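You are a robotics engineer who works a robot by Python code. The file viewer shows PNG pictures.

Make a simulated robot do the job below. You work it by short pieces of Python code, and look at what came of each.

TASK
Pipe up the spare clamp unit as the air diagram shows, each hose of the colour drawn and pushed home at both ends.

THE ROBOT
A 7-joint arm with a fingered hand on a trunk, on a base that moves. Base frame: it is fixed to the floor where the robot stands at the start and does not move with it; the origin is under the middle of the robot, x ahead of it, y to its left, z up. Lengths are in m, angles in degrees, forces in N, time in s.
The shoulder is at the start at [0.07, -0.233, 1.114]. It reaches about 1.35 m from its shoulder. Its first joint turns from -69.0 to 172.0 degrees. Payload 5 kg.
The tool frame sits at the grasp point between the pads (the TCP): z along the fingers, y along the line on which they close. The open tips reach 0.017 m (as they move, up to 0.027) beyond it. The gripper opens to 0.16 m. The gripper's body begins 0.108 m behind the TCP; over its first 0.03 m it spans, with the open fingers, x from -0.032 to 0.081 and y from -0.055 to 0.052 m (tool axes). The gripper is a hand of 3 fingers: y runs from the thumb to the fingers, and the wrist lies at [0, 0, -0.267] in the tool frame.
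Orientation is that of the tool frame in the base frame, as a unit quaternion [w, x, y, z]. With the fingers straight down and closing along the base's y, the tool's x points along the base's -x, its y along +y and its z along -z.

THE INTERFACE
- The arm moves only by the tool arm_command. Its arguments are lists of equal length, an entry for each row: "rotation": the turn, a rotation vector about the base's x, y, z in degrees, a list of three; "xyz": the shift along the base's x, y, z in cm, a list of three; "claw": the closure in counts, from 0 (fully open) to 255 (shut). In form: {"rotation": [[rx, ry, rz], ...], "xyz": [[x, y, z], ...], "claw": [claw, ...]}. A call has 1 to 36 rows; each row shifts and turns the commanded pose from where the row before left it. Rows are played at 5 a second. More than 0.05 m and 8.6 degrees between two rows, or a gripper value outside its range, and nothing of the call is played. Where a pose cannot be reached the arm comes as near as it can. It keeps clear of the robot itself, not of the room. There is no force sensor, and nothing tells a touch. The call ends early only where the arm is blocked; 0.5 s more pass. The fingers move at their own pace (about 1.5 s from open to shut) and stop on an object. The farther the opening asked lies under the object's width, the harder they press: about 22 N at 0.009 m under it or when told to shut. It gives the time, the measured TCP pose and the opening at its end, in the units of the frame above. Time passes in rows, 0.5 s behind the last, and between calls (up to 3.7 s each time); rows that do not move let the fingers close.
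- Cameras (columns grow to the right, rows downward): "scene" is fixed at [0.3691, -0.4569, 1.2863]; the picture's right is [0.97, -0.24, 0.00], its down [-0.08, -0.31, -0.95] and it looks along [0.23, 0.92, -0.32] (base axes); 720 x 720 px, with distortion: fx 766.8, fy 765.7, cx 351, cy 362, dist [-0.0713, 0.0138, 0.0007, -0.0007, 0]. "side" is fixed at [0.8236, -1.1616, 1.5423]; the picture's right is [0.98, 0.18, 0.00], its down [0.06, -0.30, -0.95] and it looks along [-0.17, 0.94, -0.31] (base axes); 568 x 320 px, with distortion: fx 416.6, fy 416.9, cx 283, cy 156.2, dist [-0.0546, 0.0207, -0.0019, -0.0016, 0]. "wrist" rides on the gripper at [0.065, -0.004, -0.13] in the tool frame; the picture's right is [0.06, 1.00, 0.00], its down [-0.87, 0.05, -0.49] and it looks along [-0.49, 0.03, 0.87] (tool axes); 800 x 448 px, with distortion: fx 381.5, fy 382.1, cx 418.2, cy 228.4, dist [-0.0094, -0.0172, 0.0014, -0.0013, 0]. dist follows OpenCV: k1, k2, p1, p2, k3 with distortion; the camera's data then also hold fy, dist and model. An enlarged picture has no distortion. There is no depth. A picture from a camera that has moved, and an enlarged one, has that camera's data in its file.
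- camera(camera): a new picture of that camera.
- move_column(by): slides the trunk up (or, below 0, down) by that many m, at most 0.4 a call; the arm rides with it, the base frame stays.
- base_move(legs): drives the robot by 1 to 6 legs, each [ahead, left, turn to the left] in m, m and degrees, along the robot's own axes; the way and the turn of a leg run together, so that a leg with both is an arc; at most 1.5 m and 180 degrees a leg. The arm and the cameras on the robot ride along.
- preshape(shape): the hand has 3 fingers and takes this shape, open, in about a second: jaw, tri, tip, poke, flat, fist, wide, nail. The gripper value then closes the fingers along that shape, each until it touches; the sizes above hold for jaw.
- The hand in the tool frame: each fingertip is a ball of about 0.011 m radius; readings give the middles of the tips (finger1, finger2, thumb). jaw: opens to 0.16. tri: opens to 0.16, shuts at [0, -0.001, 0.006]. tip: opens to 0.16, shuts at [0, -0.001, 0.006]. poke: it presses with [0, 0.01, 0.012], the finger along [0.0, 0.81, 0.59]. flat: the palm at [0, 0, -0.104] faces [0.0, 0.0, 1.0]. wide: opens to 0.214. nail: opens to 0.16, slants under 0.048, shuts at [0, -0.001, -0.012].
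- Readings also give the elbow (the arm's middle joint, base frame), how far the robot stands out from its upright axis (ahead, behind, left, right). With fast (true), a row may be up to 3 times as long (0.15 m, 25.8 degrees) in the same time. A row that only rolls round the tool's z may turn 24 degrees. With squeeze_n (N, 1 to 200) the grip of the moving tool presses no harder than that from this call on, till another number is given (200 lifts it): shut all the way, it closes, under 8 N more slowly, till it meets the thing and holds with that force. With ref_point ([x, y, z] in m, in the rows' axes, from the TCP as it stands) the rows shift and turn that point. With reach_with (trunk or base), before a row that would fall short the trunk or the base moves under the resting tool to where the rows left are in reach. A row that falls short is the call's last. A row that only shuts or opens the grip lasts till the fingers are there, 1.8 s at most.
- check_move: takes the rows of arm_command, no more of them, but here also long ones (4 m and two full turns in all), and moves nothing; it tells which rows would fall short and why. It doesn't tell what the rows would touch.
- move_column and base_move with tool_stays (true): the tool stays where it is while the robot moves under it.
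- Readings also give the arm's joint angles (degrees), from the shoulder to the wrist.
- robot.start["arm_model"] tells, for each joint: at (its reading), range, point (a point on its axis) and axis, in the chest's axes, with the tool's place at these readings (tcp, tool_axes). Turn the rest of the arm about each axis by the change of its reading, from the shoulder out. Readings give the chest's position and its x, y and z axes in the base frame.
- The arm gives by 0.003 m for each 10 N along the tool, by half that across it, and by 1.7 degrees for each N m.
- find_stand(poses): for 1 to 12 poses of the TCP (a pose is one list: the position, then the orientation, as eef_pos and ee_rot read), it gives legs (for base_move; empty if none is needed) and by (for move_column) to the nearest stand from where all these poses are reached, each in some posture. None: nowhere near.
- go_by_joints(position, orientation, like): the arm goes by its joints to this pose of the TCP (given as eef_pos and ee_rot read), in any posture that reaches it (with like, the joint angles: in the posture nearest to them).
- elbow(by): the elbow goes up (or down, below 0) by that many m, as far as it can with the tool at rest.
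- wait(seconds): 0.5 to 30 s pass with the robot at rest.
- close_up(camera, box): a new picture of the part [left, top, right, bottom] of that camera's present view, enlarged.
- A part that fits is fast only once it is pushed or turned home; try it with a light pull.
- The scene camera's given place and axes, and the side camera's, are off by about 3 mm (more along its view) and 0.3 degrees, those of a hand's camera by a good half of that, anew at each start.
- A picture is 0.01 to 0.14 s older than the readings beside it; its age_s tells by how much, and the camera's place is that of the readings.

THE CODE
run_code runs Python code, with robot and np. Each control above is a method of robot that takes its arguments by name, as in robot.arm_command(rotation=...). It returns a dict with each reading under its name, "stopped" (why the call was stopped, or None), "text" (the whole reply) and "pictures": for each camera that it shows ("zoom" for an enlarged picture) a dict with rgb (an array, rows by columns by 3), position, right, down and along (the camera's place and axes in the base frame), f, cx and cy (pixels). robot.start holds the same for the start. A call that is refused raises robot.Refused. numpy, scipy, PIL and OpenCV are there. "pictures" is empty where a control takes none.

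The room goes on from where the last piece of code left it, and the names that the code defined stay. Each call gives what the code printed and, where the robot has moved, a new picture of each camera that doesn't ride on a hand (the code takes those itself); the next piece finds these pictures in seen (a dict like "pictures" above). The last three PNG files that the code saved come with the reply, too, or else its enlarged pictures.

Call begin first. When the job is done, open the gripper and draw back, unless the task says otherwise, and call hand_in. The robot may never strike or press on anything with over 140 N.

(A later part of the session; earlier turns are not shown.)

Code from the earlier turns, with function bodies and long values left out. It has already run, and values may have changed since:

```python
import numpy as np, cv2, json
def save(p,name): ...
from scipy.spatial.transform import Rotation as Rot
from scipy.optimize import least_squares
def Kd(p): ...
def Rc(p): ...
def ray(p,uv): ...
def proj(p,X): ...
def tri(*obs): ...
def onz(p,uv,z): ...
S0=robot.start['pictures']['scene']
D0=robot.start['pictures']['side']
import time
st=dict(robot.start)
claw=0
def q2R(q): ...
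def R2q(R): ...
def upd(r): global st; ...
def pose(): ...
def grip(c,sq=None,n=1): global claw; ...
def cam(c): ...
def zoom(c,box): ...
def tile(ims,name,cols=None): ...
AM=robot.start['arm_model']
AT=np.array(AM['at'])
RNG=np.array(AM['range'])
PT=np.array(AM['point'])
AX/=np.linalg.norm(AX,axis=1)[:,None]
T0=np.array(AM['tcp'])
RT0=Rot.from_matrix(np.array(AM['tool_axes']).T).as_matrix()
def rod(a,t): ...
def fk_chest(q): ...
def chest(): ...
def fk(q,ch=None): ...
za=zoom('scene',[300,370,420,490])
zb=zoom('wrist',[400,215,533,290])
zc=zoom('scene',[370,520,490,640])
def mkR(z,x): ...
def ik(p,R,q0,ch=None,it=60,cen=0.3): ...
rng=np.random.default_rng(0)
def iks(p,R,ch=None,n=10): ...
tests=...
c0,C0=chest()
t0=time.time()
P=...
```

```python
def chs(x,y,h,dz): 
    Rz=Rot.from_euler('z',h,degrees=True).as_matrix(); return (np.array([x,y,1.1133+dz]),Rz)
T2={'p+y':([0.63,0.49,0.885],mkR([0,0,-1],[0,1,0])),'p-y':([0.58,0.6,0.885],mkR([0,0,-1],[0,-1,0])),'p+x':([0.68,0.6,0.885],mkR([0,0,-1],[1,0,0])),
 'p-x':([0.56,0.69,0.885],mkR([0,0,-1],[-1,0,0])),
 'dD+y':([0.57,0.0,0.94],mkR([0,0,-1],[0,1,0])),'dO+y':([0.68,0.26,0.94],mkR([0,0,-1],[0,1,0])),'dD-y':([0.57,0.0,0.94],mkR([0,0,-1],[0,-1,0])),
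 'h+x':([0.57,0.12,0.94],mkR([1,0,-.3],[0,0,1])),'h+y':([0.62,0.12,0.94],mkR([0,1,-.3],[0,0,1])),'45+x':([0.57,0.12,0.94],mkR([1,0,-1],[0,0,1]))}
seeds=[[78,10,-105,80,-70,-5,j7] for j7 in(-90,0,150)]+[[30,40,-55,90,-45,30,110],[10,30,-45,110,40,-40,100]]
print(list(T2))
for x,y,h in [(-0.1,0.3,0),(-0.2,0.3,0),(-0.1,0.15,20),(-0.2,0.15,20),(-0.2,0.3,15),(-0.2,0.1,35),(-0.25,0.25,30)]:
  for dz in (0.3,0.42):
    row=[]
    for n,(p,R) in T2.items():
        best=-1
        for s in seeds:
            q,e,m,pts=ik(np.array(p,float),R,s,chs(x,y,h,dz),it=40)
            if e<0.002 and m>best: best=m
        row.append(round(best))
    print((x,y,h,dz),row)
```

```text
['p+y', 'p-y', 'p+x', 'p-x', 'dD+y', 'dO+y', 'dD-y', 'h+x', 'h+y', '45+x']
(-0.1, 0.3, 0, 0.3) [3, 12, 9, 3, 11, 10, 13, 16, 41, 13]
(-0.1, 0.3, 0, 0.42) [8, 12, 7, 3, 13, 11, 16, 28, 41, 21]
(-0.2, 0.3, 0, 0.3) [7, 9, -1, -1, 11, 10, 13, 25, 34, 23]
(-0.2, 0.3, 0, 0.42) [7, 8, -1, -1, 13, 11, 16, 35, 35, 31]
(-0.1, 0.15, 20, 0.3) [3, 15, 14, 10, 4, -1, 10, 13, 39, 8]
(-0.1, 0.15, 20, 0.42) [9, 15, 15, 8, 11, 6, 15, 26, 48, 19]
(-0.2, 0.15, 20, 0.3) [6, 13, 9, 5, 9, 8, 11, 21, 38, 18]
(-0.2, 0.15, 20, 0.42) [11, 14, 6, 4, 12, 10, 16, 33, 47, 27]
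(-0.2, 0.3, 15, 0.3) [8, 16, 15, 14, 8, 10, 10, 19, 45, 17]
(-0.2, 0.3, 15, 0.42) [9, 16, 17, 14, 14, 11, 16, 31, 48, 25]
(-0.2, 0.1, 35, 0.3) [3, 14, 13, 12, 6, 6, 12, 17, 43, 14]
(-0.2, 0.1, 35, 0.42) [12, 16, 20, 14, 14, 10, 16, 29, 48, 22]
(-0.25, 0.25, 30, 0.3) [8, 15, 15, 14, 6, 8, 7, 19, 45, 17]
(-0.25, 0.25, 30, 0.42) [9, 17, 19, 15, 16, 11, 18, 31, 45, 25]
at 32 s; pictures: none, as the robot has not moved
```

```python
def show():
    for k in ['time','eef_pos','ee_rot','gripper_width','fingertips','joint angles','elbow','robot x, y, heading','trunk travel left (down, up)']: print(k,st[k],end=' | ')
    print()
r=upd(robot.move_column(by=0.1)); show()
r=upd(robot.base_move(legs=[[-0.2,0.0,0]])); show()
r=upd(robot.move_column(by=0.31,tool_stays=True)); show()
r=upd(robot.base_move(legs=[[0,0.2,0],[0,0,20]],tool_stays=True)); show()
print(r['text'])
```

```text
time 33.3 | eef_pos [0.4162, 0.4116, 1.2111] | ee_rot [-0.001, -0.001, 1.0, -0.001] | gripper_width 0.1591 | fingertips [[0.0152, 0.0897, 0.0058], [-0.0147, 0.0896, 0.0055], [-0.0004, -0.0918, 0.0049]] | joint angles [131.6, -18.1, -82.2, 88.4, -83.7, 39.3, 111.6] | elbow [0.4577, -0.0202, 1.5654] | robot x, y, heading [-0.0021, -0.0012, -0.1] | trunk travel left (down, up) [-0.604, 0.336] | 
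time 35.5 | eef_pos [0.2158, 0.4134, 1.2106] | ee_rot [-0.001, -0.001, 1.0, 0.0] | gripper_width 0.1591 | fingertips [[0.0152, 0.0897, 0.0058], [-0.0147, 0.0896, 0.0055], [-0.0004, -0.0918, 0.0049]] | joint angles [131.7, -18.1, -82.2, 88.4, -83.7, 39.3, 111.5] | elbow [0.2562, -0.0255, 1.5655] | robot x, y, heading [-0.2005, 0.0015, -0.1] | trunk travel left (down, up) [-0.604, 0.336] | 
time 40.8 | eef_pos [0.2154, 0.4122, 1.2102] | ee_rot [-0.001, -0.001, 1.0, -0.001] | gripper_width 0.1591 | fingertips [[0.0152, 0.0897, 0.0058], [-0.0147, 0.0896, 0.0055], [-0.0004, -0.0918, 0.0049]] | joint angles [110.6, -23.1, -98.8, 98.4, -70.3, 16.2, 122.8] | elbow [0.3417, 0.0251, 1.6951] | robot x, y, heading [-0.2003, 0.0014, -0.1] | trunk travel left (down, up) [-0.914, 0.026] | 
time 48.4 | eef_pos [0.2156, 0.4117, 1.2106] | ee_rot [0.001, -0.002, 1.0, 0.001] | gripper_width 0.1591 | fingertips [[0.0152, 0.0897, 0.0058], [-0.0147, 0.0896, 0.0055], [-0.0004, -0.0918, 0.0049]] | joint angles [109.9, 13.0, -102.9, 133.6, -70.9, 8.2, 139.8] | elbow [0.4692, 0.1019, 1.7019] | robot x, y, heading [-0.1995, 0.2002, 20.0] | trunk travel left (down, up) [-0.914, 0.026] | 
time: 48.4
eef_pos: [0.2156, 0.4117, 1.2106]
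ee_rot: [0.001, -0.002, 1.0, 0.001]
gripper_width: 0.1591
shape: jaw
fingertips: [[0.0152, 0.0897, 0.0058], [-0.0147, 0.0896, 0.0055], [-0.0004, -0.0918, 0.0049]]
joint angles: [109.9, 13.0, -102.9, 133.6, -70.9, 8.2, 139.8]
elbow: [0.4692, 0.1019, 1.7019]
trunk travel left (down, up): [-0.914, 0.026]
robot x, y, heading: [-0.1995, 0.2002, 20.0]
stands out: [0.696, 0.28, 0.28, 0.42]
chest position: [-0.194, 0.1979, 1.5245]
chest axes: [[0.9385, 0.3451, -0.0043], [-0.3451, 0.9386, 0.0022], [0.0048, -0.0006, 1.0]]
at 48 s; pictures: scene, side
```

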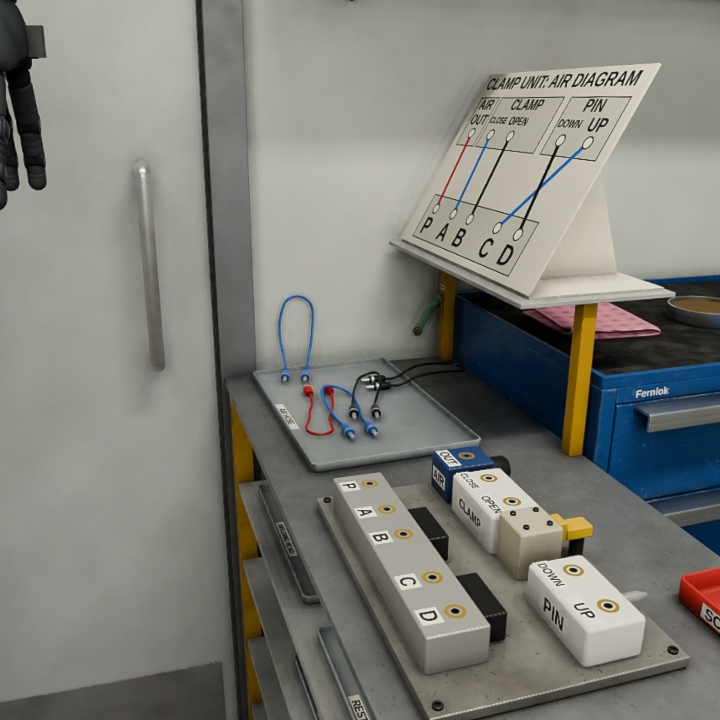

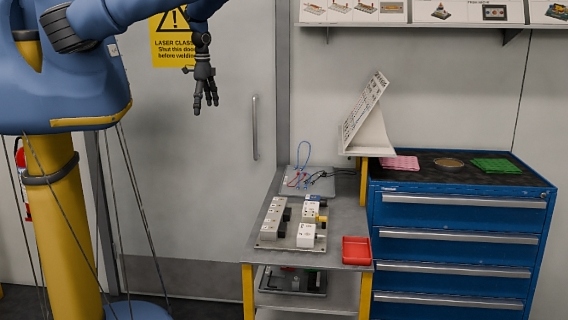

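```python
cmd=list(pose())
def sync(): 
    global cmd; cmd=list(pose())
def rows_to(p0,R0,p1,R1,step,astep,about=None):
    # straight path of point 'about' (tool frame)
    ab=np.zeros(3) if about is None else np.array(about,float)
    rv=(R1*R0.inv()).as_rotvec(); a0=p0+R0.apply(ab); a1=p1+R1.apply(ab)
    n=int(max(1,np.ceil(np.linalg.norm(p1-p0)/step),np.ceil(np.linalg.norm(a1-a0)/step),np.ceil(np.degrees(np.linalg.norm(rv))/astep)))
    ps=[a0+(a1-a0)*k/n-(Rot.from_rotvec(rv*k/n)*R0).apply(ab) for k in range(n+1)]
    return [np.degrees(rv/n).tolist()]*n,[(100*(ps[k+1]-ps[k])).tolist() for k in range(n)]
def path(wps,step=0.02,astep=5,about=None,check=True,sq=None,verbose=True):
    global cmd
    ro=[];xy=[];p0,R0=cmd
    for w in wps:
        p1=p0 if w[0] is None else np.array(w[0],float); R1=R0 if w[1] is None else w[1]
        a,b=rows_to(p0,R0,p1,R1,w[2] if len(w)>2 else step,astep,about); ro+=a;xy+=b;p0,R0=p1,R1
    for i in range(0,len(ro),36):
        a,b=ro[i:i+36],xy[i:i+36]
        if check:
            c=robot.check_move(rotation=a,xyz=b,claw=[claw]*len(a))
            if 'short' in c['text'] and 'no row' not in c['text'].lower() and 'none' not in c['text'].lower():
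                print('CHECK:',c['text']); return False
        kw={} if sq is None else {'squeeze_n':sq}
        r=upd(robot.arm_command(rotation=a,xyz=b,claw=[claw]*len(a),**kw))
        if r.get('stopped'): print(r['text']); sync(); return False
        for aa,bb in zip(a,b):
            cmd=[cmd[0]+np.array(bb)/100,Rot.from_rotvec(np.radians(aa))*cmd[1]]
    p,R=pose()
    if verbose: print('at',p,'err mm',np.round((p-cmd[0])*1000,1),'deg',np.round(np.degrees((R*cmd[1].inv()).as_rotvec()),1),'q',st['joint angles'],'w',st['gripper_width'])
    return True
def goto(p=None,R=None,**k): return path([(p,R)],**k)
def rel(d,**k): return goto(cmd[0]+np.array(d,float),None,**k)
def down(az,tilt=0):
    # tool x (camera side) toward azimuth az; tilt>0 leans the wrist to the side opposite the camera
    x=np.array([np.cos(np.radians(az)),np.sin(np.radians(az)),0]); t=np.radians(tilt)
    return mkR(np.array([0,0,-1.])*np.cos(t)+x*np.sin(t),x)
a,b=rows_to(*cmd,np.array([0.55,0.13,1.12]),down(180),0.03,5)
print(robot.check_move(rotation=a,xyz=b,claw=[0]*len(a)))
```

```text
{'stopped': None, 'text': 'every row is in reach\nfingertips at the last pose, as now bent (base frame): [[0.535, 0.222, 1.114], [0.565, 0.222, 1.114], [0.55, 0.04, 1.115]]', 'every row is in reach': '', 'fingertips at the last pose, as now bent (base frame)': [[0.535, 0.222, 1.114], [0.565, 0.222, 1.114], [0.55, 0.04, 1.115]], 'pictures': {}}
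at 48 s; pictures: scene, side
```

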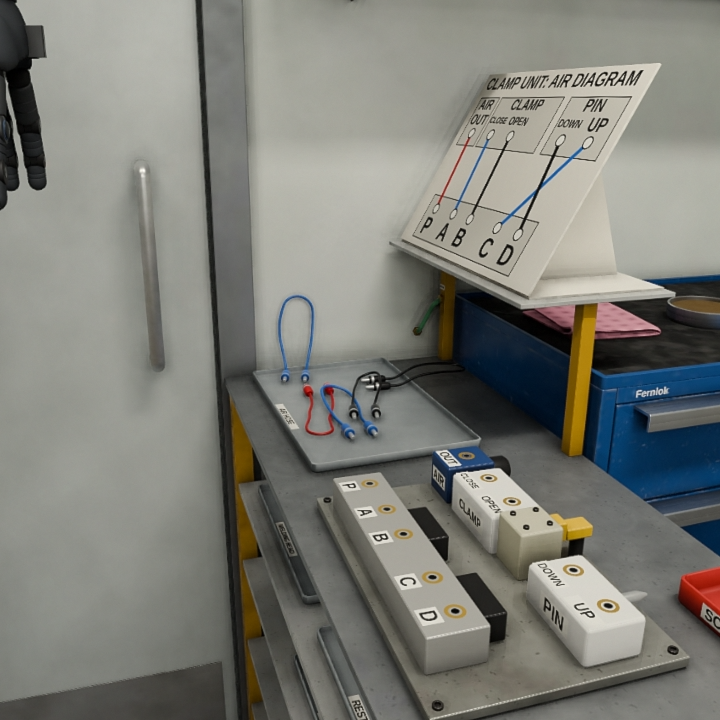

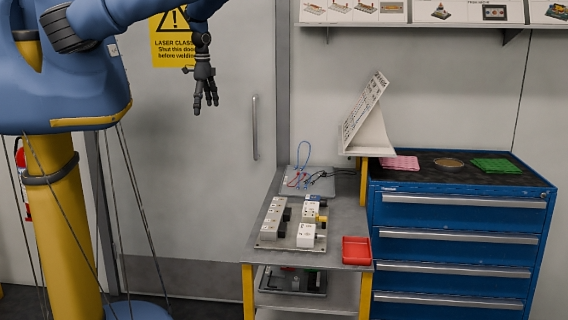

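```python
import inspect
def path(wps,step=0.02,astep=5,about=None,check=True,sq=None,verbose=True):
    global cmd
    ro=[];xy=[];p0,R0=cmd
    for w in wps:
        p1=p0 if w[0] is None else np.array(w[0],float); R1=R0 if w[1] is None else w[1]
        a,b=rows_to(p0,R0,p1,R1,w[2] if len(w)>2 else step,astep,about); ro+=a;xy+=b;p0,R0=p1,R1
    for i in range(0,len(ro),36):
        a,b=ro[i:i+36],xy[i:i+36]
        if check:
            c=robot.check_move(rotation=a,xyz=b,claw=[claw]*len(a))
            if 'every row is in reach' not in c['text']:
                print('CHECK:',c['text']); raise RuntimeError('unreachable')
        kw={} if sq is None else {'squeeze_n':sq}
        r=upd(robot.arm_command(rotation=a,xyz=b,claw=[claw]*len(a),**kw))
        if r.get('stopped'): print(r['text']); sync(); raise RuntimeError('stopped')
        for aa,bb in zip(a,b):
            cmd=[cmd[0]+np.array(bb)/100,Rot.from_rotvec(np.radians(aa))*cmd[1]]
    p,R=pose()
    if verbose: print('at',p,'err mm',np.round((p-cmd[0])*1000,1),'deg',np.round(np.degrees((R*cmd[1].inv()).as_rotvec()),1),'q',np.round(st['joint angles']).astype(int),'w',st['gripper_width'])
    return True
PN=['P','A','B','C','D','OUT','CLOSE','OPEN','DOWN','UP']
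sp=dict(zip(PN,[(372,483),(387,510),(403,534),(431,577),(454,611),(465,455),(488,477),(511,501),(573,570),(608,605)]))
PORT={n:onz(S0,sp[n],0.92 if n in('OUT','CLOSE','OPEN') else 0.912) for n in PN}
SZ={'wrist':(800,448),'scene':(720,720),'side':(568,320)}
def zat(c,P,X,k=6):
    W,H=SZ[c]; u,v=proj(P,X); w,h=W/k/2,H/k/2
    u=min(max(u,w),W-w); v=min(max(v,h),H-h)
    return zoom(c,[u-w,v-h,u+w,v+h])
def find_port(Z,X):
    im=Z['rgb'].astype(int); u=proj(Z,X); d=(X-Z['position'])@Z['along']; s=Z['f']/d
    yel=((im[...,0]-im[...,2])>40)&(im[...,0]>im[...,1])&((im[...,0]-im[...,1])<70)
    cs,hi=cv2.findContours(yel.astype(np.uint8),cv2.RETR_CCOMP,cv2.CHAIN_APPROX_NONE)
    best=None
    for c,h in zip(cs,hi[0] if hi is not None else []):
        if h[3]<0 or len(c)<40: continue
        e=cv2.fitEllipse(c); eo=cv2.fitEllipse(cs[h[3]])
        dd=np.linalg.norm(np.array(e[0])-u)/s
        if dd<0.012 and 0.008<max(e[1])/s<0.014 and np.linalg.norm(np.array(e[0])-eo[0])/s<0.0005: best=(np.array(e[0]),max(e[1])/s,max(eo[1])/s)
    return best
OBS=[]
def survey():
    W=cam('wrist'); got=[]
    for n in PN:
        u=proj(W,PORT[n])
        if 15<u[0]<785 and 15<u[1]<433:
            Z=zat('wrist',W,PORT[n]); b=find_port(Z,PORT[n])
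            if b: OBS.append(('wrist',n,{k:v for k,v in Z.items() if k!='rgb'},b[0],pose())); got.append(n)
    print(got); return W
for n in PN:
    Z=zat('scene',S0,PORT[n]); b=find_port(Z,PORT[n]); print(n,b)
    if b: OBS.append(('scene',n,{k:v for k,v in Z.items() if k!='rgb'},b[0],None))
ims=[]
goto([0.55,0.13,1.12],down(180),step=0.03); ims.append(survey())
goto([0.58,0.2,1.03],down(180)); ims.append(survey())
goto([0.58,0.04,1.03],down(180)); ims.append(survey())
goto([0.62,0.0,1.05],down(270)); ims.append(survey())
tile(ims,'a.png',2)
```

```text
P (array([345.288 , 361.4341]), np.float64(0.011041502649851969), np.float64(0.017898824364798584))
A (array([357.421 , 352.7461]), np.float64(0.010988867910646214), np.float64(0.017828017798340673))
B (array([360.5011, 357.4266]), np.float64(0.011048939807957897), np.float64(0.017893946299966955))
C (array([365.9359, 358.9703]), np.float64(0.011101361210063219), np.float64(0.0179944555693185))
D (array([363.8847, 358.3034]), np.float64(0.011199414628048803), np.float64(0.01806680817194592))
OUT (array([367.1352, 362.3073]), np.float64(0.011505726714319217), np.float64(0.017784306793831296))
CLOSE (array([362.0307, 364.2248]), np.float64(0.011295148333200736), np.float64(0.018099145375945324))
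OPEN (array([362.2836, 359.6495]), np.float64(0.011364209884699716), np.float64(0.01821452094613876))
DOWN (array([358.2114, 357.4214]), np.float64(0.011738344900701803), np.float64(0.018811406989796206))
UP (array([356.8691, 361.0863]), np.float64(0.012047085076970969), np.float64(0.01921627613544565))
at [0.5508 0.1321 1.1205] err mm [0.8 2.1 0.5] deg [ 0.2  0.  -0.1] q [ 108   50 -120  115  -71    3   82] w 0.1591
['P', 'A', 'B', 'OUT', 'CLOSE', 'OPEN', 'DOWN', 'UP']
at [0.5796 0.2028 1.0298] err mm [-0.4  2.8 -0.2] deg [ 0.1  0.1 -0.2] q [ 100   41 -121  105  -65    1   82] w 0.1591
['P', 'A', 'D', 'OUT', 'CLOSE', 'OPEN']
at [0.5809 0.0428 1.0303] err mm [0.9 2.8 0.3] deg [ 0.3 -0.  -0.1] q [ 102   57 -124  109  -65   -2   70] w 0.1591
['P', 'A', 'B', 'C', 'D', 'OPEN', 'DOWN', 'UP']
at [0.6199 0.0033 1.0494] err mm [-0.1  3.3 -0.6] deg [0.2 0.1 0. ] q [ 103   59 -123  104  -67    1  -26] w 0.1591
['P', 'A', 'B', 'C', 'D', 'OUT', 'CLOSE', 'OPEN', 'DOWN', 'UP']
at 60 s; pictures: scene, side, a.png
```

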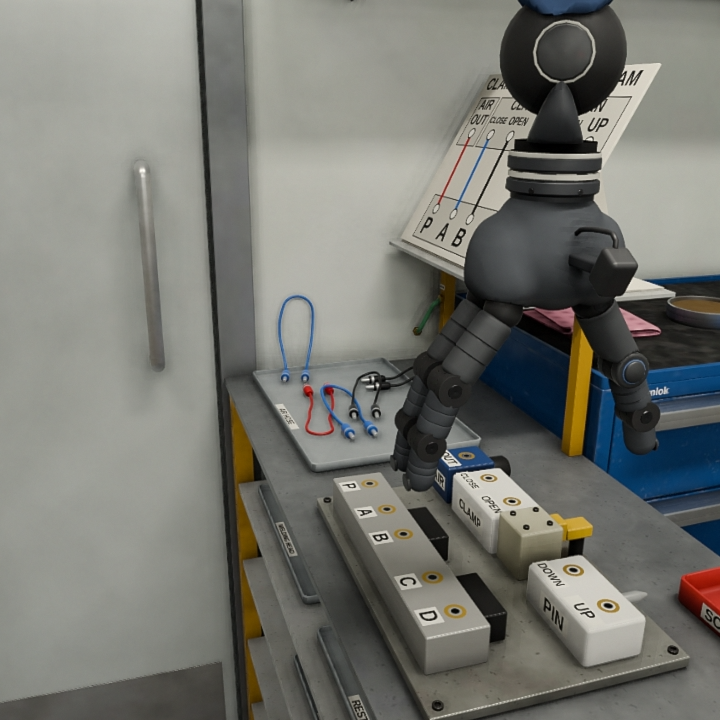

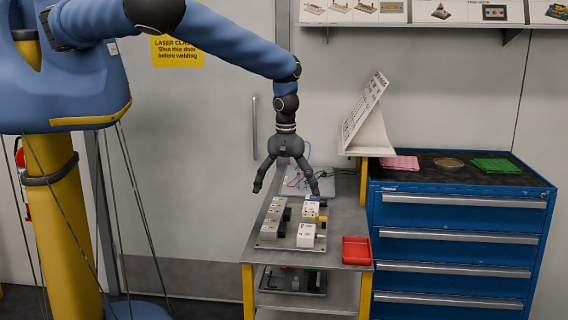

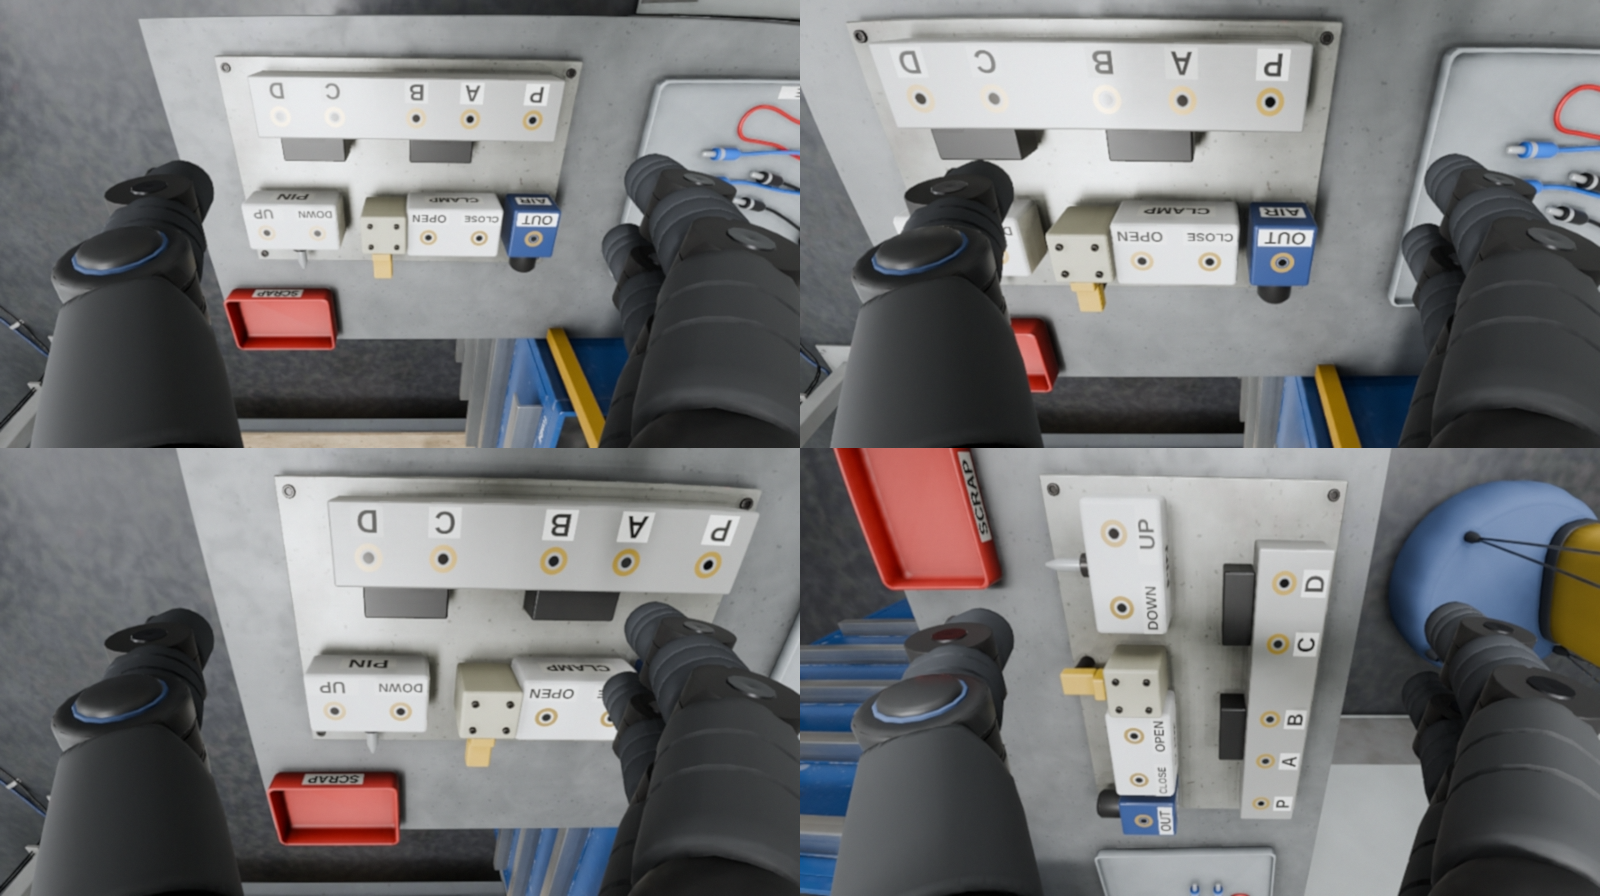

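```python
goto([0.62,0.12,1.02],down(270)); survey()
goto([0.62,0.12,1.04],down(225,-15)); survey()
goto([0.55,0.13,1.04],down(180,-35)); survey()
goto([0.60,0.2,1.06],down(135)); survey()
goto([0.62,0.25,1.06],down(100)); survey()
seenp={}
for c,n,Z,uv,ps in OBS:
    if c=='wrist':
        key=tuple(Z['position'])
        if key not in seenp:
            seenp[key]=len(seenp); print(ps[1].inv().apply(Z['position']-ps[0]), np.degrees((ps[1].inv()*Rot.from_matrix(Rc(Z).T)).as_rotvec()))
def corr(Z,c6):
    Z=dict(Z); M=Rc(Z); Z['position']=np.array(Z['position'])+M.T@c6[:3]
    M2=Rot.from_rotvec(c6[3:]).as_matrix()@M; Z['right'],Z['down'],Z['along']=M2; return Z
NP=len(seenp)
def res(x,pr=False):
    cw,cs=x[:6],x[6:12]; P=x[12:42].reshape(10,3); pp=x[42:].reshape(NP,6); out=[]
    for c,n,Z,uv,ps in OBS:
        Zc=corr(Z,cw+pp[seenp[tuple(Z['position'])]] if c=='wrist' else cs)
        out+=list((proj(Zc,P[PN.index(n)])-uv)/1.0)
    if pr: print('rms px',np.sqrt(np.mean(np.square(out))))
    return np.r_[out,cw[:3]/0.002,cw[3:]/0.003,cs[:3]/0.004,cs[3:]/0.005,(pp[:,:3]/0.0005).ravel(),(pp[:,3:]/0.0015).ravel()]
x0=np.r_[np.zeros(12),np.array([PORT[n] for n in PN]).ravel(),np.zeros(6*NP)]
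sol=least_squares(res,x0,x_scale=0.001); res(sol.x,True)
CW,CS=sol.x[:6],sol.x[6:12]
print(CW*1000,CS*1000); print(sol.x[42:].reshape(NP,6)*1000)
for i,n in enumerate(PN): PORT[n]=sol.x[12+3*i:15+3*i]; print(n,PORT[n])
```

```text
at [0.6194 0.1231 1.0193] err mm [-0.6  3.1 -0.7] deg [ 0.1  0.1 -0.2] q [  97   48 -120  101  -65    0  -18] w 0.1591
['P', 'A', 'B', 'C', 'OUT', 'CLOSE', 'OPEN']
at [0.62   0.1224 1.0387] err mm [ 0.   2.4 -1.3] deg [-0.   0.1 -0.2] q [  91   58 -111  110  -57  -12   23] w 0.1591
['P', 'A', 'B', 'OUT', 'CLOSE', 'OPEN', 'DOWN']
at [0.5494 0.1338 1.0409] err mm [-0.6  3.8  0.9] deg [ 0.3 -0.  -0.1] q [  88   51 -114  127  -74  -51   96] w 0.1591
['P', 'A', 'B', 'C', 'D', 'OUT', 'CLOSE', 'OPEN', 'DOWN', 'UP']
at [0.5993 0.2016 1.0611] err mm [-0.7  1.6  1.1] deg [-0.1 -0.1  0.1] q [  98   43 -113  103  -72    1  124] w 0.1591
['P', 'C', 'D', 'OUT', 'CLOSE', 'OPEN', 'DOWN', 'UP']
at [0.6202 0.2531 1.0599] err mm [ 0.2  3.1 -0.1] deg [-0.2  0.3 -0. ] q [  95   38 -109   97  -74    2  159] w 0.1591
['P', 'A', 'B', 'C', 'D', 'OPEN', 'DOWN', 'UP']
[ 0.0668 -0.0051 -0.1313] [-23.5485 -22.2015  84.5376]
[ 0.0659 -0.005  -0.1303] [-23.6564 -22.193   84.4502]
[ 0.0674 -0.0035 -0.1319] [-23.5681 -22.2043  84.4361]
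[ 0.0658 -0.0029 -0.1311] [-23.6003 -22.1316  84.3137]
[ 0.0671 -0.0007 -0.1315] [-23.6571 -22.2406  84.3361]
[ 0.0651 -0.0025 -0.1319] [-23.6877 -22.2778  84.4346]
[ 0.0661 -0.0052 -0.1307] [-23.4672 -22.1252  84.3481]
[ 0.0656 -0.0037 -0.1297] [-23.5467 -22.1702  84.2511]
[ 0.0633 -0.0052 -0.1316] [-23.7029 -22.1559  84.3263]
rms px 0.18762604440231326
[-0.3477  0.4504  0.9991 -1.2447  0.621  -0.9884] [2.0353 0.238  1.137  1.3217 1.7549 0.6703]
[[ 0.1568  0.0029  0.0041  0.0755 -0.4666  0.9106]
 [ 0.2029  0.2051 -1.0451 -0.225   0.4863  1.1468]
 [ 0.0816 -0.1306  1.1697 -0.2348  0.2063 -0.4251]
 [ 0.6135 -0.0538 -0.4087  0.396  -0.7068 -1.5801]
 [-0.7005  0.1165  0.556  -0.0375  1.3979 -0.6373]
 [-0.0907 -0.6077 -0.5295 -1.4539 -0.947   1.2347]
 [ 0.2954  0.4398  0.1925  1.1093 -0.0091 -0.5607]
 [-0.3871  0.7066 -0.0011  1.7212  0.1207 -0.0462]
 [-0.1937 -0.6506  0.1244 -1.6621  0.0736 -0.2898]]
P [0.5608 0.2339 0.9104]
A [0.5631 0.1782 0.9104]
B [0.5651 0.1305 0.9104]
C [0.5681 0.0589 0.9104]
D [0.5701 0.0111 0.9104]
OUT [0.6774 0.2566 0.9183]
CLOSE [0.6797 0.2009 0.9184]
OPEN [0.6819 0.1492 0.9183]
DOWN [0.6866 0.0359 0.9124]
UP [ 0.6887 -0.0158  0.9124]
at 72 s; pictures: scene, side, 172_zoom.png, 173_zoom.png, 174_zoom.png
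```

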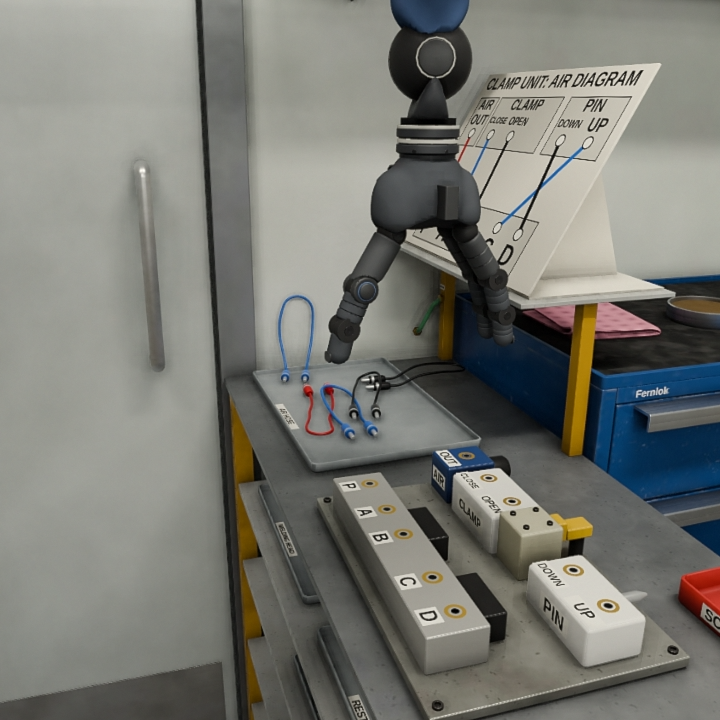

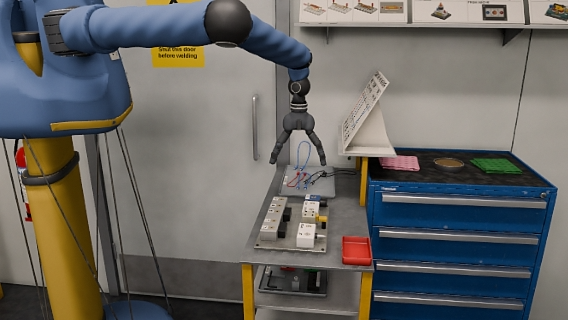

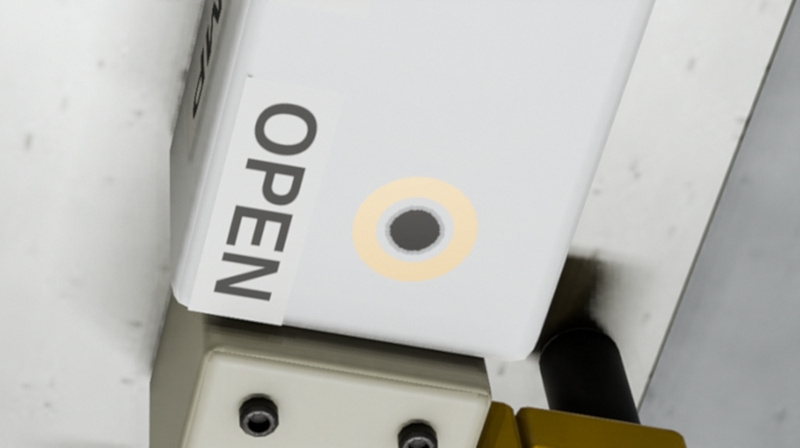

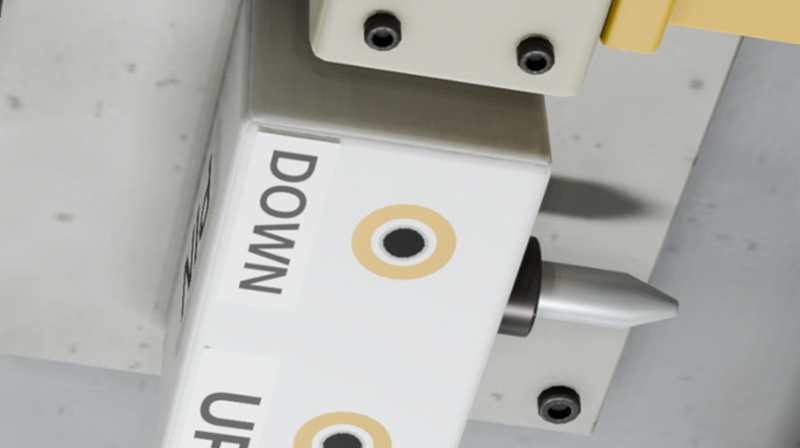

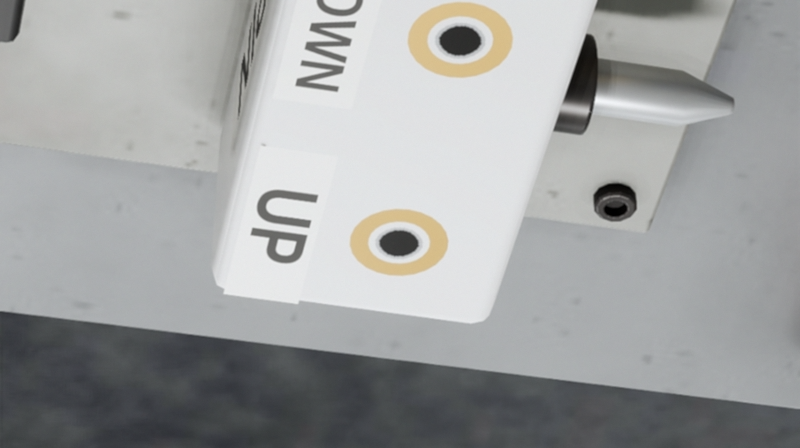

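```python
cmd=[cmd[0]+np.array([0,0.0028,0]),Rot.from_rotvec(np.radians([0.1,0.08,-0.1]))*cmd[1]]
_cam,_zoom=cam,zoom
def cam(c):
    P=robot.camera(camera=c)['pictures'][c]; return corr(P,CW if c=='wrist' else CS if c=='scene' else np.zeros(6))
def zoom(c,box):
    P=robot.close_up(camera=c,box=[int(round(b)) for b in box])['pictures']['zoom']; return corr(P,CW if c=='wrist' else CS if c=='scene' else np.zeros(6))
SC=corr(S0,CS); SD=corr(D0,np.zeros(6))
grip(120)
goto([0.61,0.47,1.0],down(100))
W=cam('wrist'); save(W,'a.png')
Zw=zat('wrist',W,[0.635,0.49,0.875],3); save(Zw,'b.png')
Zs=zat('scene',SC,[0.635,0.49,0.875],6); save(Zs,'c.png')
```

```text
at [0.609  0.469  0.9994] err mm [-1.  -1.  -0.6] deg [-0.3  0.2  0.2] q [  89   16 -108   78  -72    3  162] w 0.0846
at 76 s; pictures: scene, side, a.png, b.png, c.png
```

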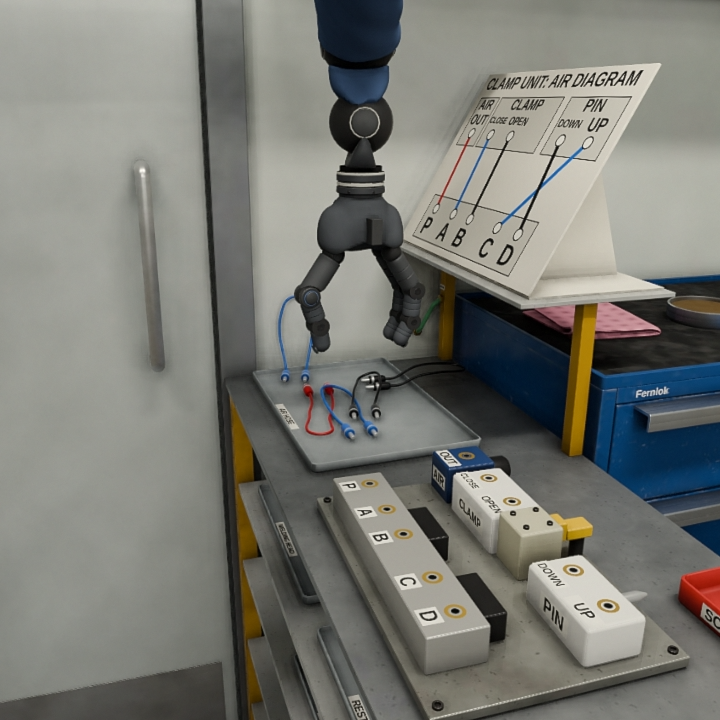

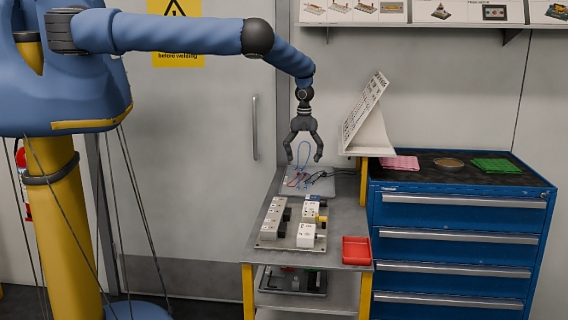

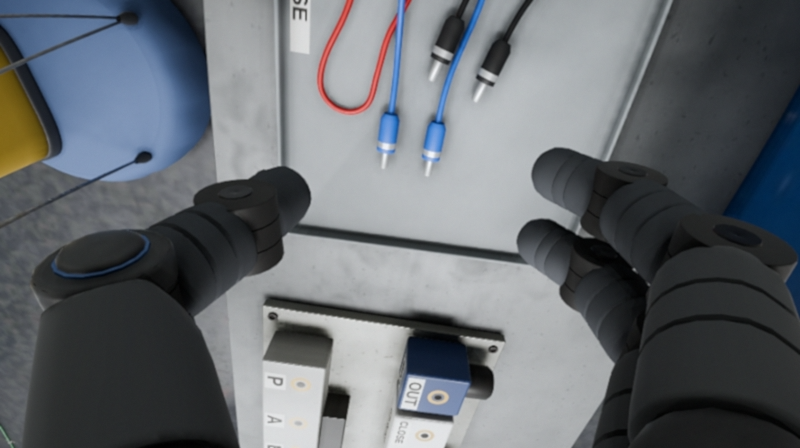

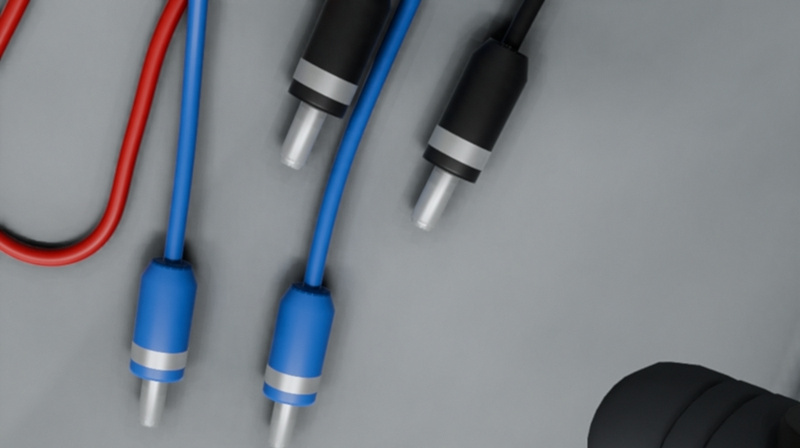

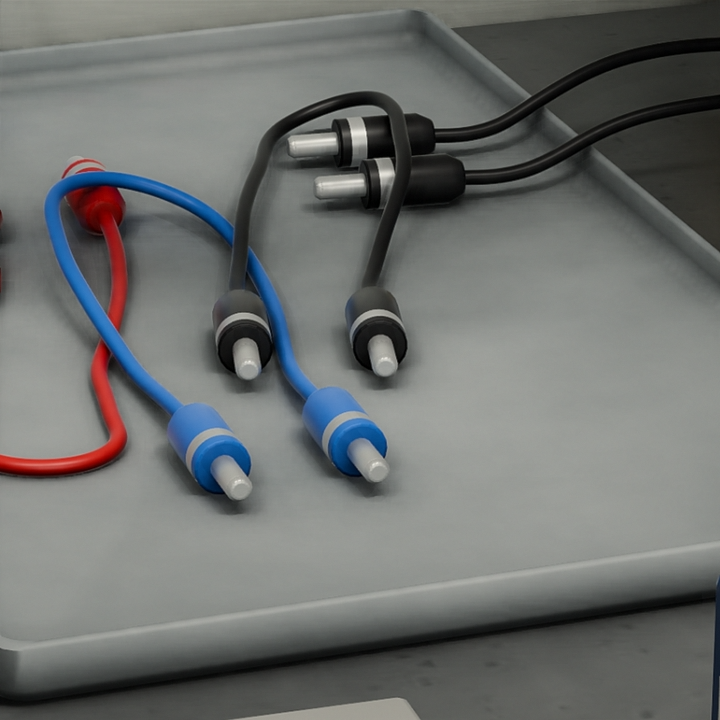

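```python
for n,a,b in [('k_out tip',(422,224),(386,366)),('k_in tip',(291,163),(249,368)),('bl tip',(151,421),(239,489))]:
    print(n,*tri((Zw,a),(Zs,b)))
goto([0.61,0.56,1.02],down(100))
W2=cam('wrist')
goto([0.58,0.56,1.04],down(180))
W3=cam('wrist')
tile([W2,W3],'a.png',1)
```

```text
k_out tip [0.6413 0.4915 0.8722] [0.0006 0.0006]
k_in tip [0.6099 0.497  0.8727] [0.0005 0.0005]
bl tip [0.5917 0.4325 0.8723] [0.0003 0.0003]
at [0.608  0.5599 1.0193] err mm [-2.  -0.1 -0.7] deg [-0.3  0.2  0.2] q [  89    7 -108   67  -73    6  161] w 0.0846
at [0.5795 0.5603 1.0401] err mm [-0.5  0.3  0.1] deg [-0.  -0.   0.2] q [  98    6 -120   76  -63   14   92] w 0.0846
at 82 s; pictures: scene, side, a.png
```

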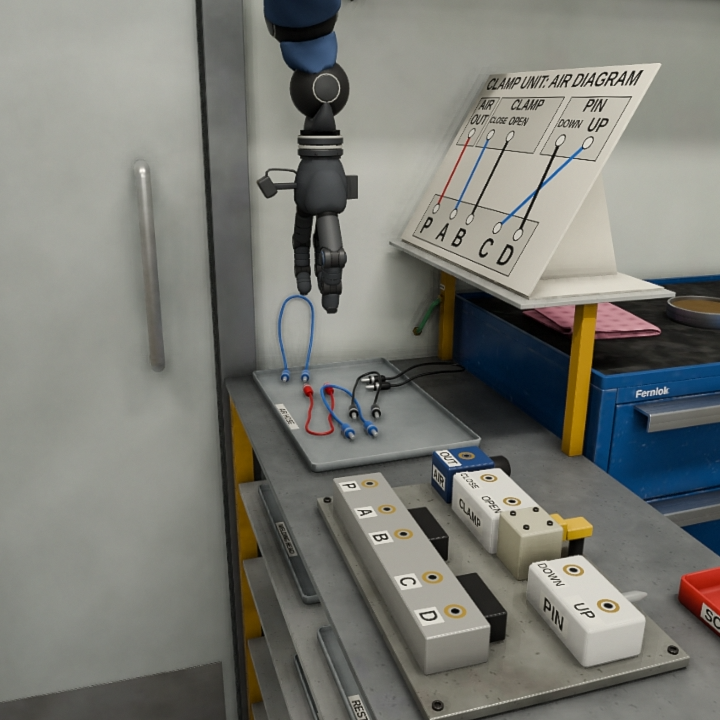

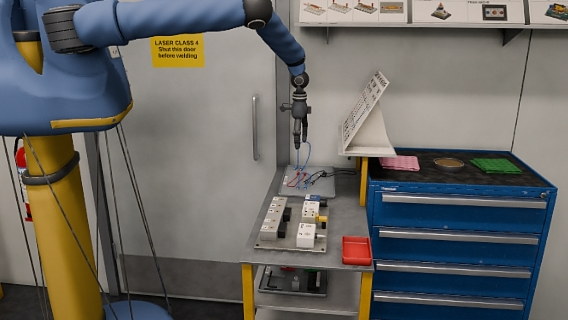

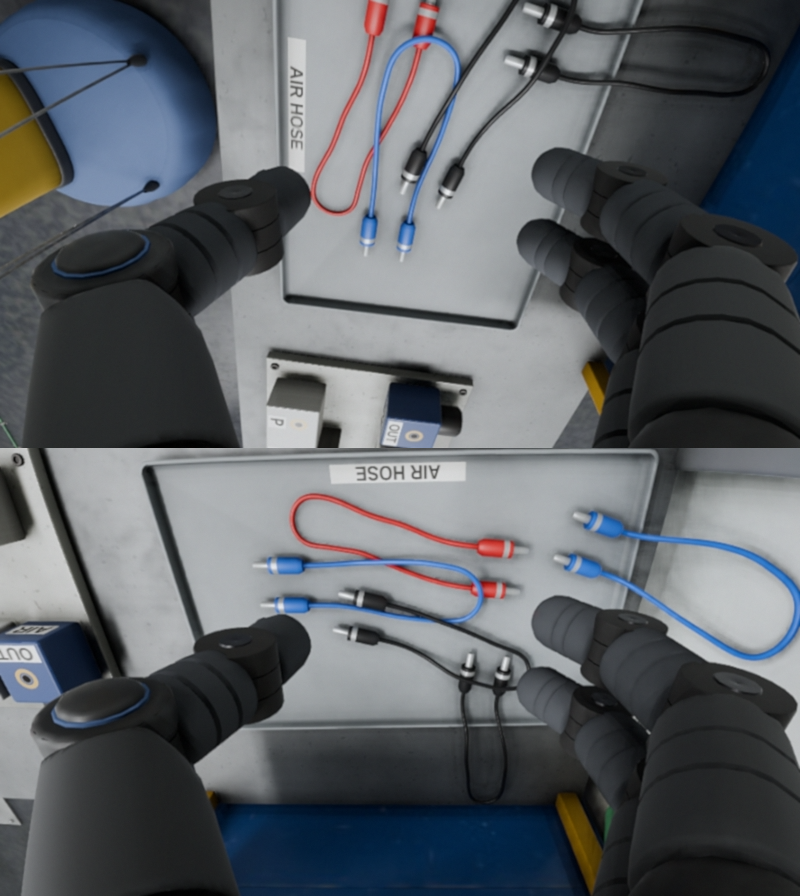

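```python
ZT=0.8658
print(onz(Zw,(422,224),0.8723),onz(Zw,(511,48),0.8723))
for uv in [(378,190),(400,197),(420,209),(440,223),(390,156),(420,170)]: print(uv,onz(W3,uv,0.871))
for uv in [(460,165),(472,143),(490,122),(510,103)]: print(uv,onz(W2,uv,0.871))
def draw(Z,pts=(),lines=(),circ=()):
    im=Z['rgb'].copy()
    for X in pts:
        u=proj(Z,X); cv2.drawMarker(im,(int(round(u[0])),int(round(u[1]))),(0,255,0),cv2.MARKER_CROSS,12,1)
    for a,b in lines:
        u,v=proj(Z,a),proj(Z,b); cv2.line(im,tuple(int(round(t)) for t in u),tuple(int(round(t)) for t in v),(255,0,255),1,cv2.LINE_AA)
    for X,r in circ:
        u=proj(Z,X); d=(np.array(X)-Z['position'])@Z['along']; cv2.circle(im,(int(round(u[0])),int(round(u[1]))),int(r*Z['f']/d),(255,255,0),1,cv2.LINE_AA)
    return im
def tips():
    p,R=cmd; return [p+R.apply(t) for t in st['fingertips']]
goto([0.60,0.55,1.0],down(95)); grip(228)
c=robot.check_move(rotation=[[0,0,-25]],xyz=[[6,0,-11]],claw=[228]); print(c['text'])
```

```text
[0.6406 0.4917 0.8723] [0.6476 0.5292 0.8723]
(378, 190) [0.6464 0.5283 0.871 ]
(400, 197) [0.6517 0.5472 0.871 ]
(420, 209) [0.6621 0.5651 0.871 ]
(440, 223) [0.6748 0.5838 0.871 ]
(390, 156) [0.6157 0.5376 0.871 ]
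(420, 170) [0.6262 0.5627 0.871 ]
(460, 165) [0.6482 0.5305 0.871 ]
(472, 143) [0.6519 0.5492 0.871 ]
(490, 122) [0.6599 0.5672 0.871 ]
(510, 103) [0.6693 0.5834 0.871 ]
at [0.5984 0.5492 1.0005] err mm [-1.6 -0.8  0.5] deg [-0.   0.2  0.1] q [  87    8 -106   69  -73    3  167] w 0.0846
every row is in reach
fingertips at the last pose, as now bent (base frame): [[0.679, 0.558, 0.886], [0.669, 0.529, 0.886], [0.644, 0.554, 0.888]]
at 87 s; pictures: scene, side
```

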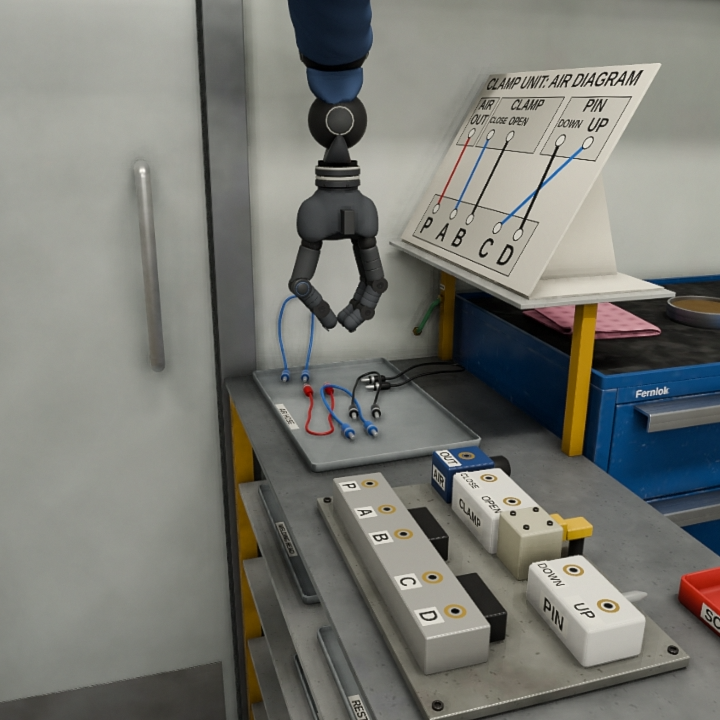

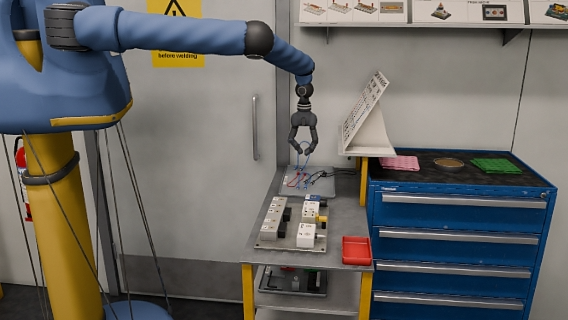

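```python
G=np.array([0.6545,0.552,0])
goto([G[0],G[1],0.97],down(72))
goto([G[0],G[1],ZT+0.017+0.02],step=0.015)
W=cam('wrist'); Zw=zat('wrist',W,[G[0],G[1]-0.01,0.88],2.5); Zs=zat('scene',SC,[G[0],G[1],0.91],6)
save(draw(Zw,pts=[[t[0],t[1],0.871] for t in tips()],circ=[([t[0],t[1],0.877],0.011) for t in tips()]),'a.png'); save(draw(Zs,circ=[(t,0.011) for t in tips()]),'b.png')
```

```text
at [0.6522 0.5519 0.9724] err mm [-2.3 -0.1  2.4] deg [-0.1  0.2  0.2] q [ 77   6 -88  53 -82 -11 174] w 0.0173
at [0.6534 0.5513 0.9041] err mm [-1.1 -0.7  1.3] deg [-0.1  0.2  0.2] q [ 73   4 -89  47 -78 -12 170] w 0.0173
at 90 s; pictures: scene, side, a.png, b.png
```

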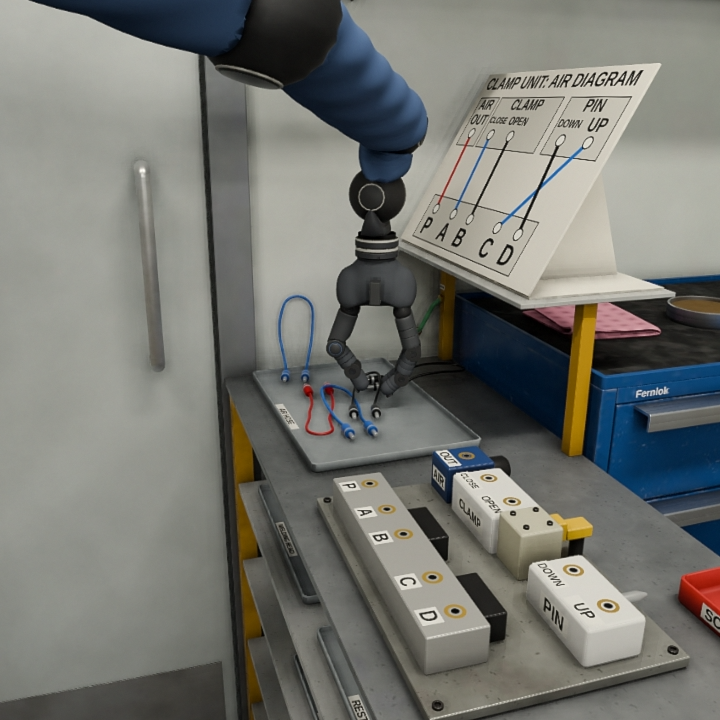

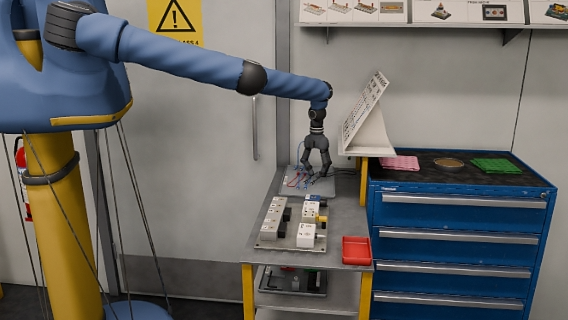

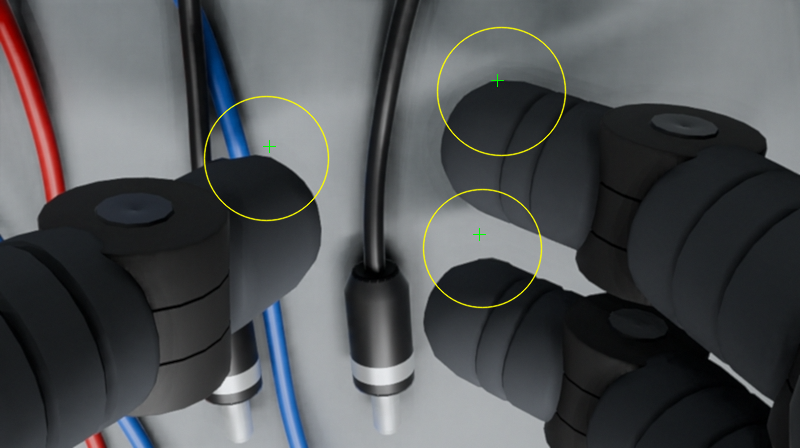

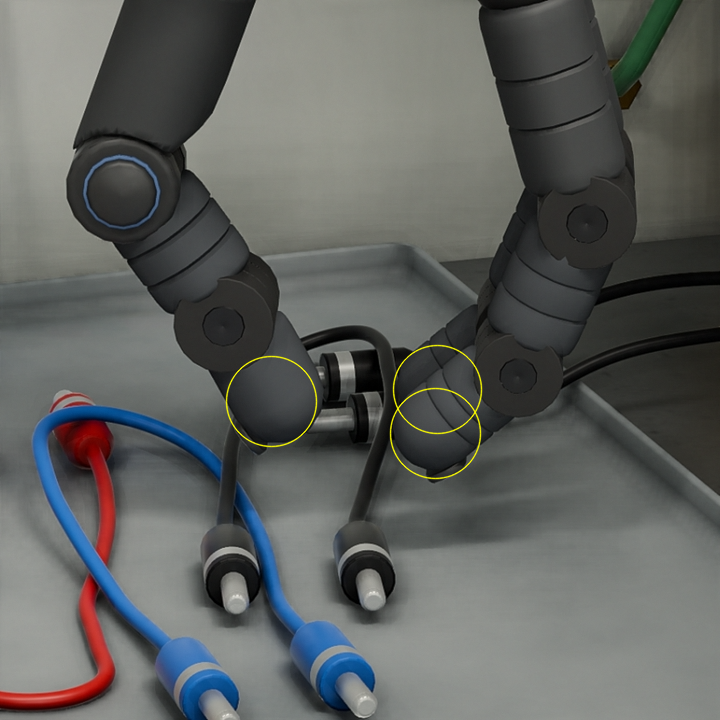

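```python
rel(cmd[1].apply([0.002,0.0045,0]))
goto([cmd[0][0],cmd[0][1],ZT+0.017+0.0005],step=0.008)
def look(X,k=2.5,ks=6,name='a.png',pts=(),lines=(),circ=()):
    global W,Zw,Zs
    W=cam('wrist'); Zw=zat('wrist',W,X,k); Zs=zat('scene',SC,X,ks)
    a=draw(Zw,pts,lines,circ); b=draw(Zs,pts,lines,circ)
    out=np.zeros((720,1520,3),np.uint8); out[:720,:720]=b; out[:448,720:]=a
    out[448:,720:720+486]=cv2.resize(W['rgb'],(486,272),interpolation=cv2.INTER_AREA)
    save(out,name)
grip(240,sq=10); print(st['gripper_width'],st['fingertips'])
grip(250); print(st['gripper_width'],st['fingertips'])
look(cmd[0]+cmd[1].apply([-0.01,0,0.01]))
```

```text
at [0.6589 0.5521 0.904 ] err mm [-0.5 -0.4  1.2] deg [-0.1  0.2  0.2] q [ 73   4 -89  46 -78 -12 169] w 0.0173
at [0.6597 0.5524 0.8844] err mm [ 0.3 -0.1  1.1] deg [-0.1  0.2  0.2] q [ 72   3 -90  44 -76 -12 167] w 0.0173
0.008 [[0.0144, 0.0144, 0.0059], [-0.0154, 0.0139, 0.0053], [0.0003, -0.0152, 0.0033]]
0.004 [[0.0151, 0.0109, 0.0066], [-0.0155, 0.0107, 0.0061], [-0.0005, -0.0114, 0.0041]]
at 94 s; pictures: scene, side, a.png
```

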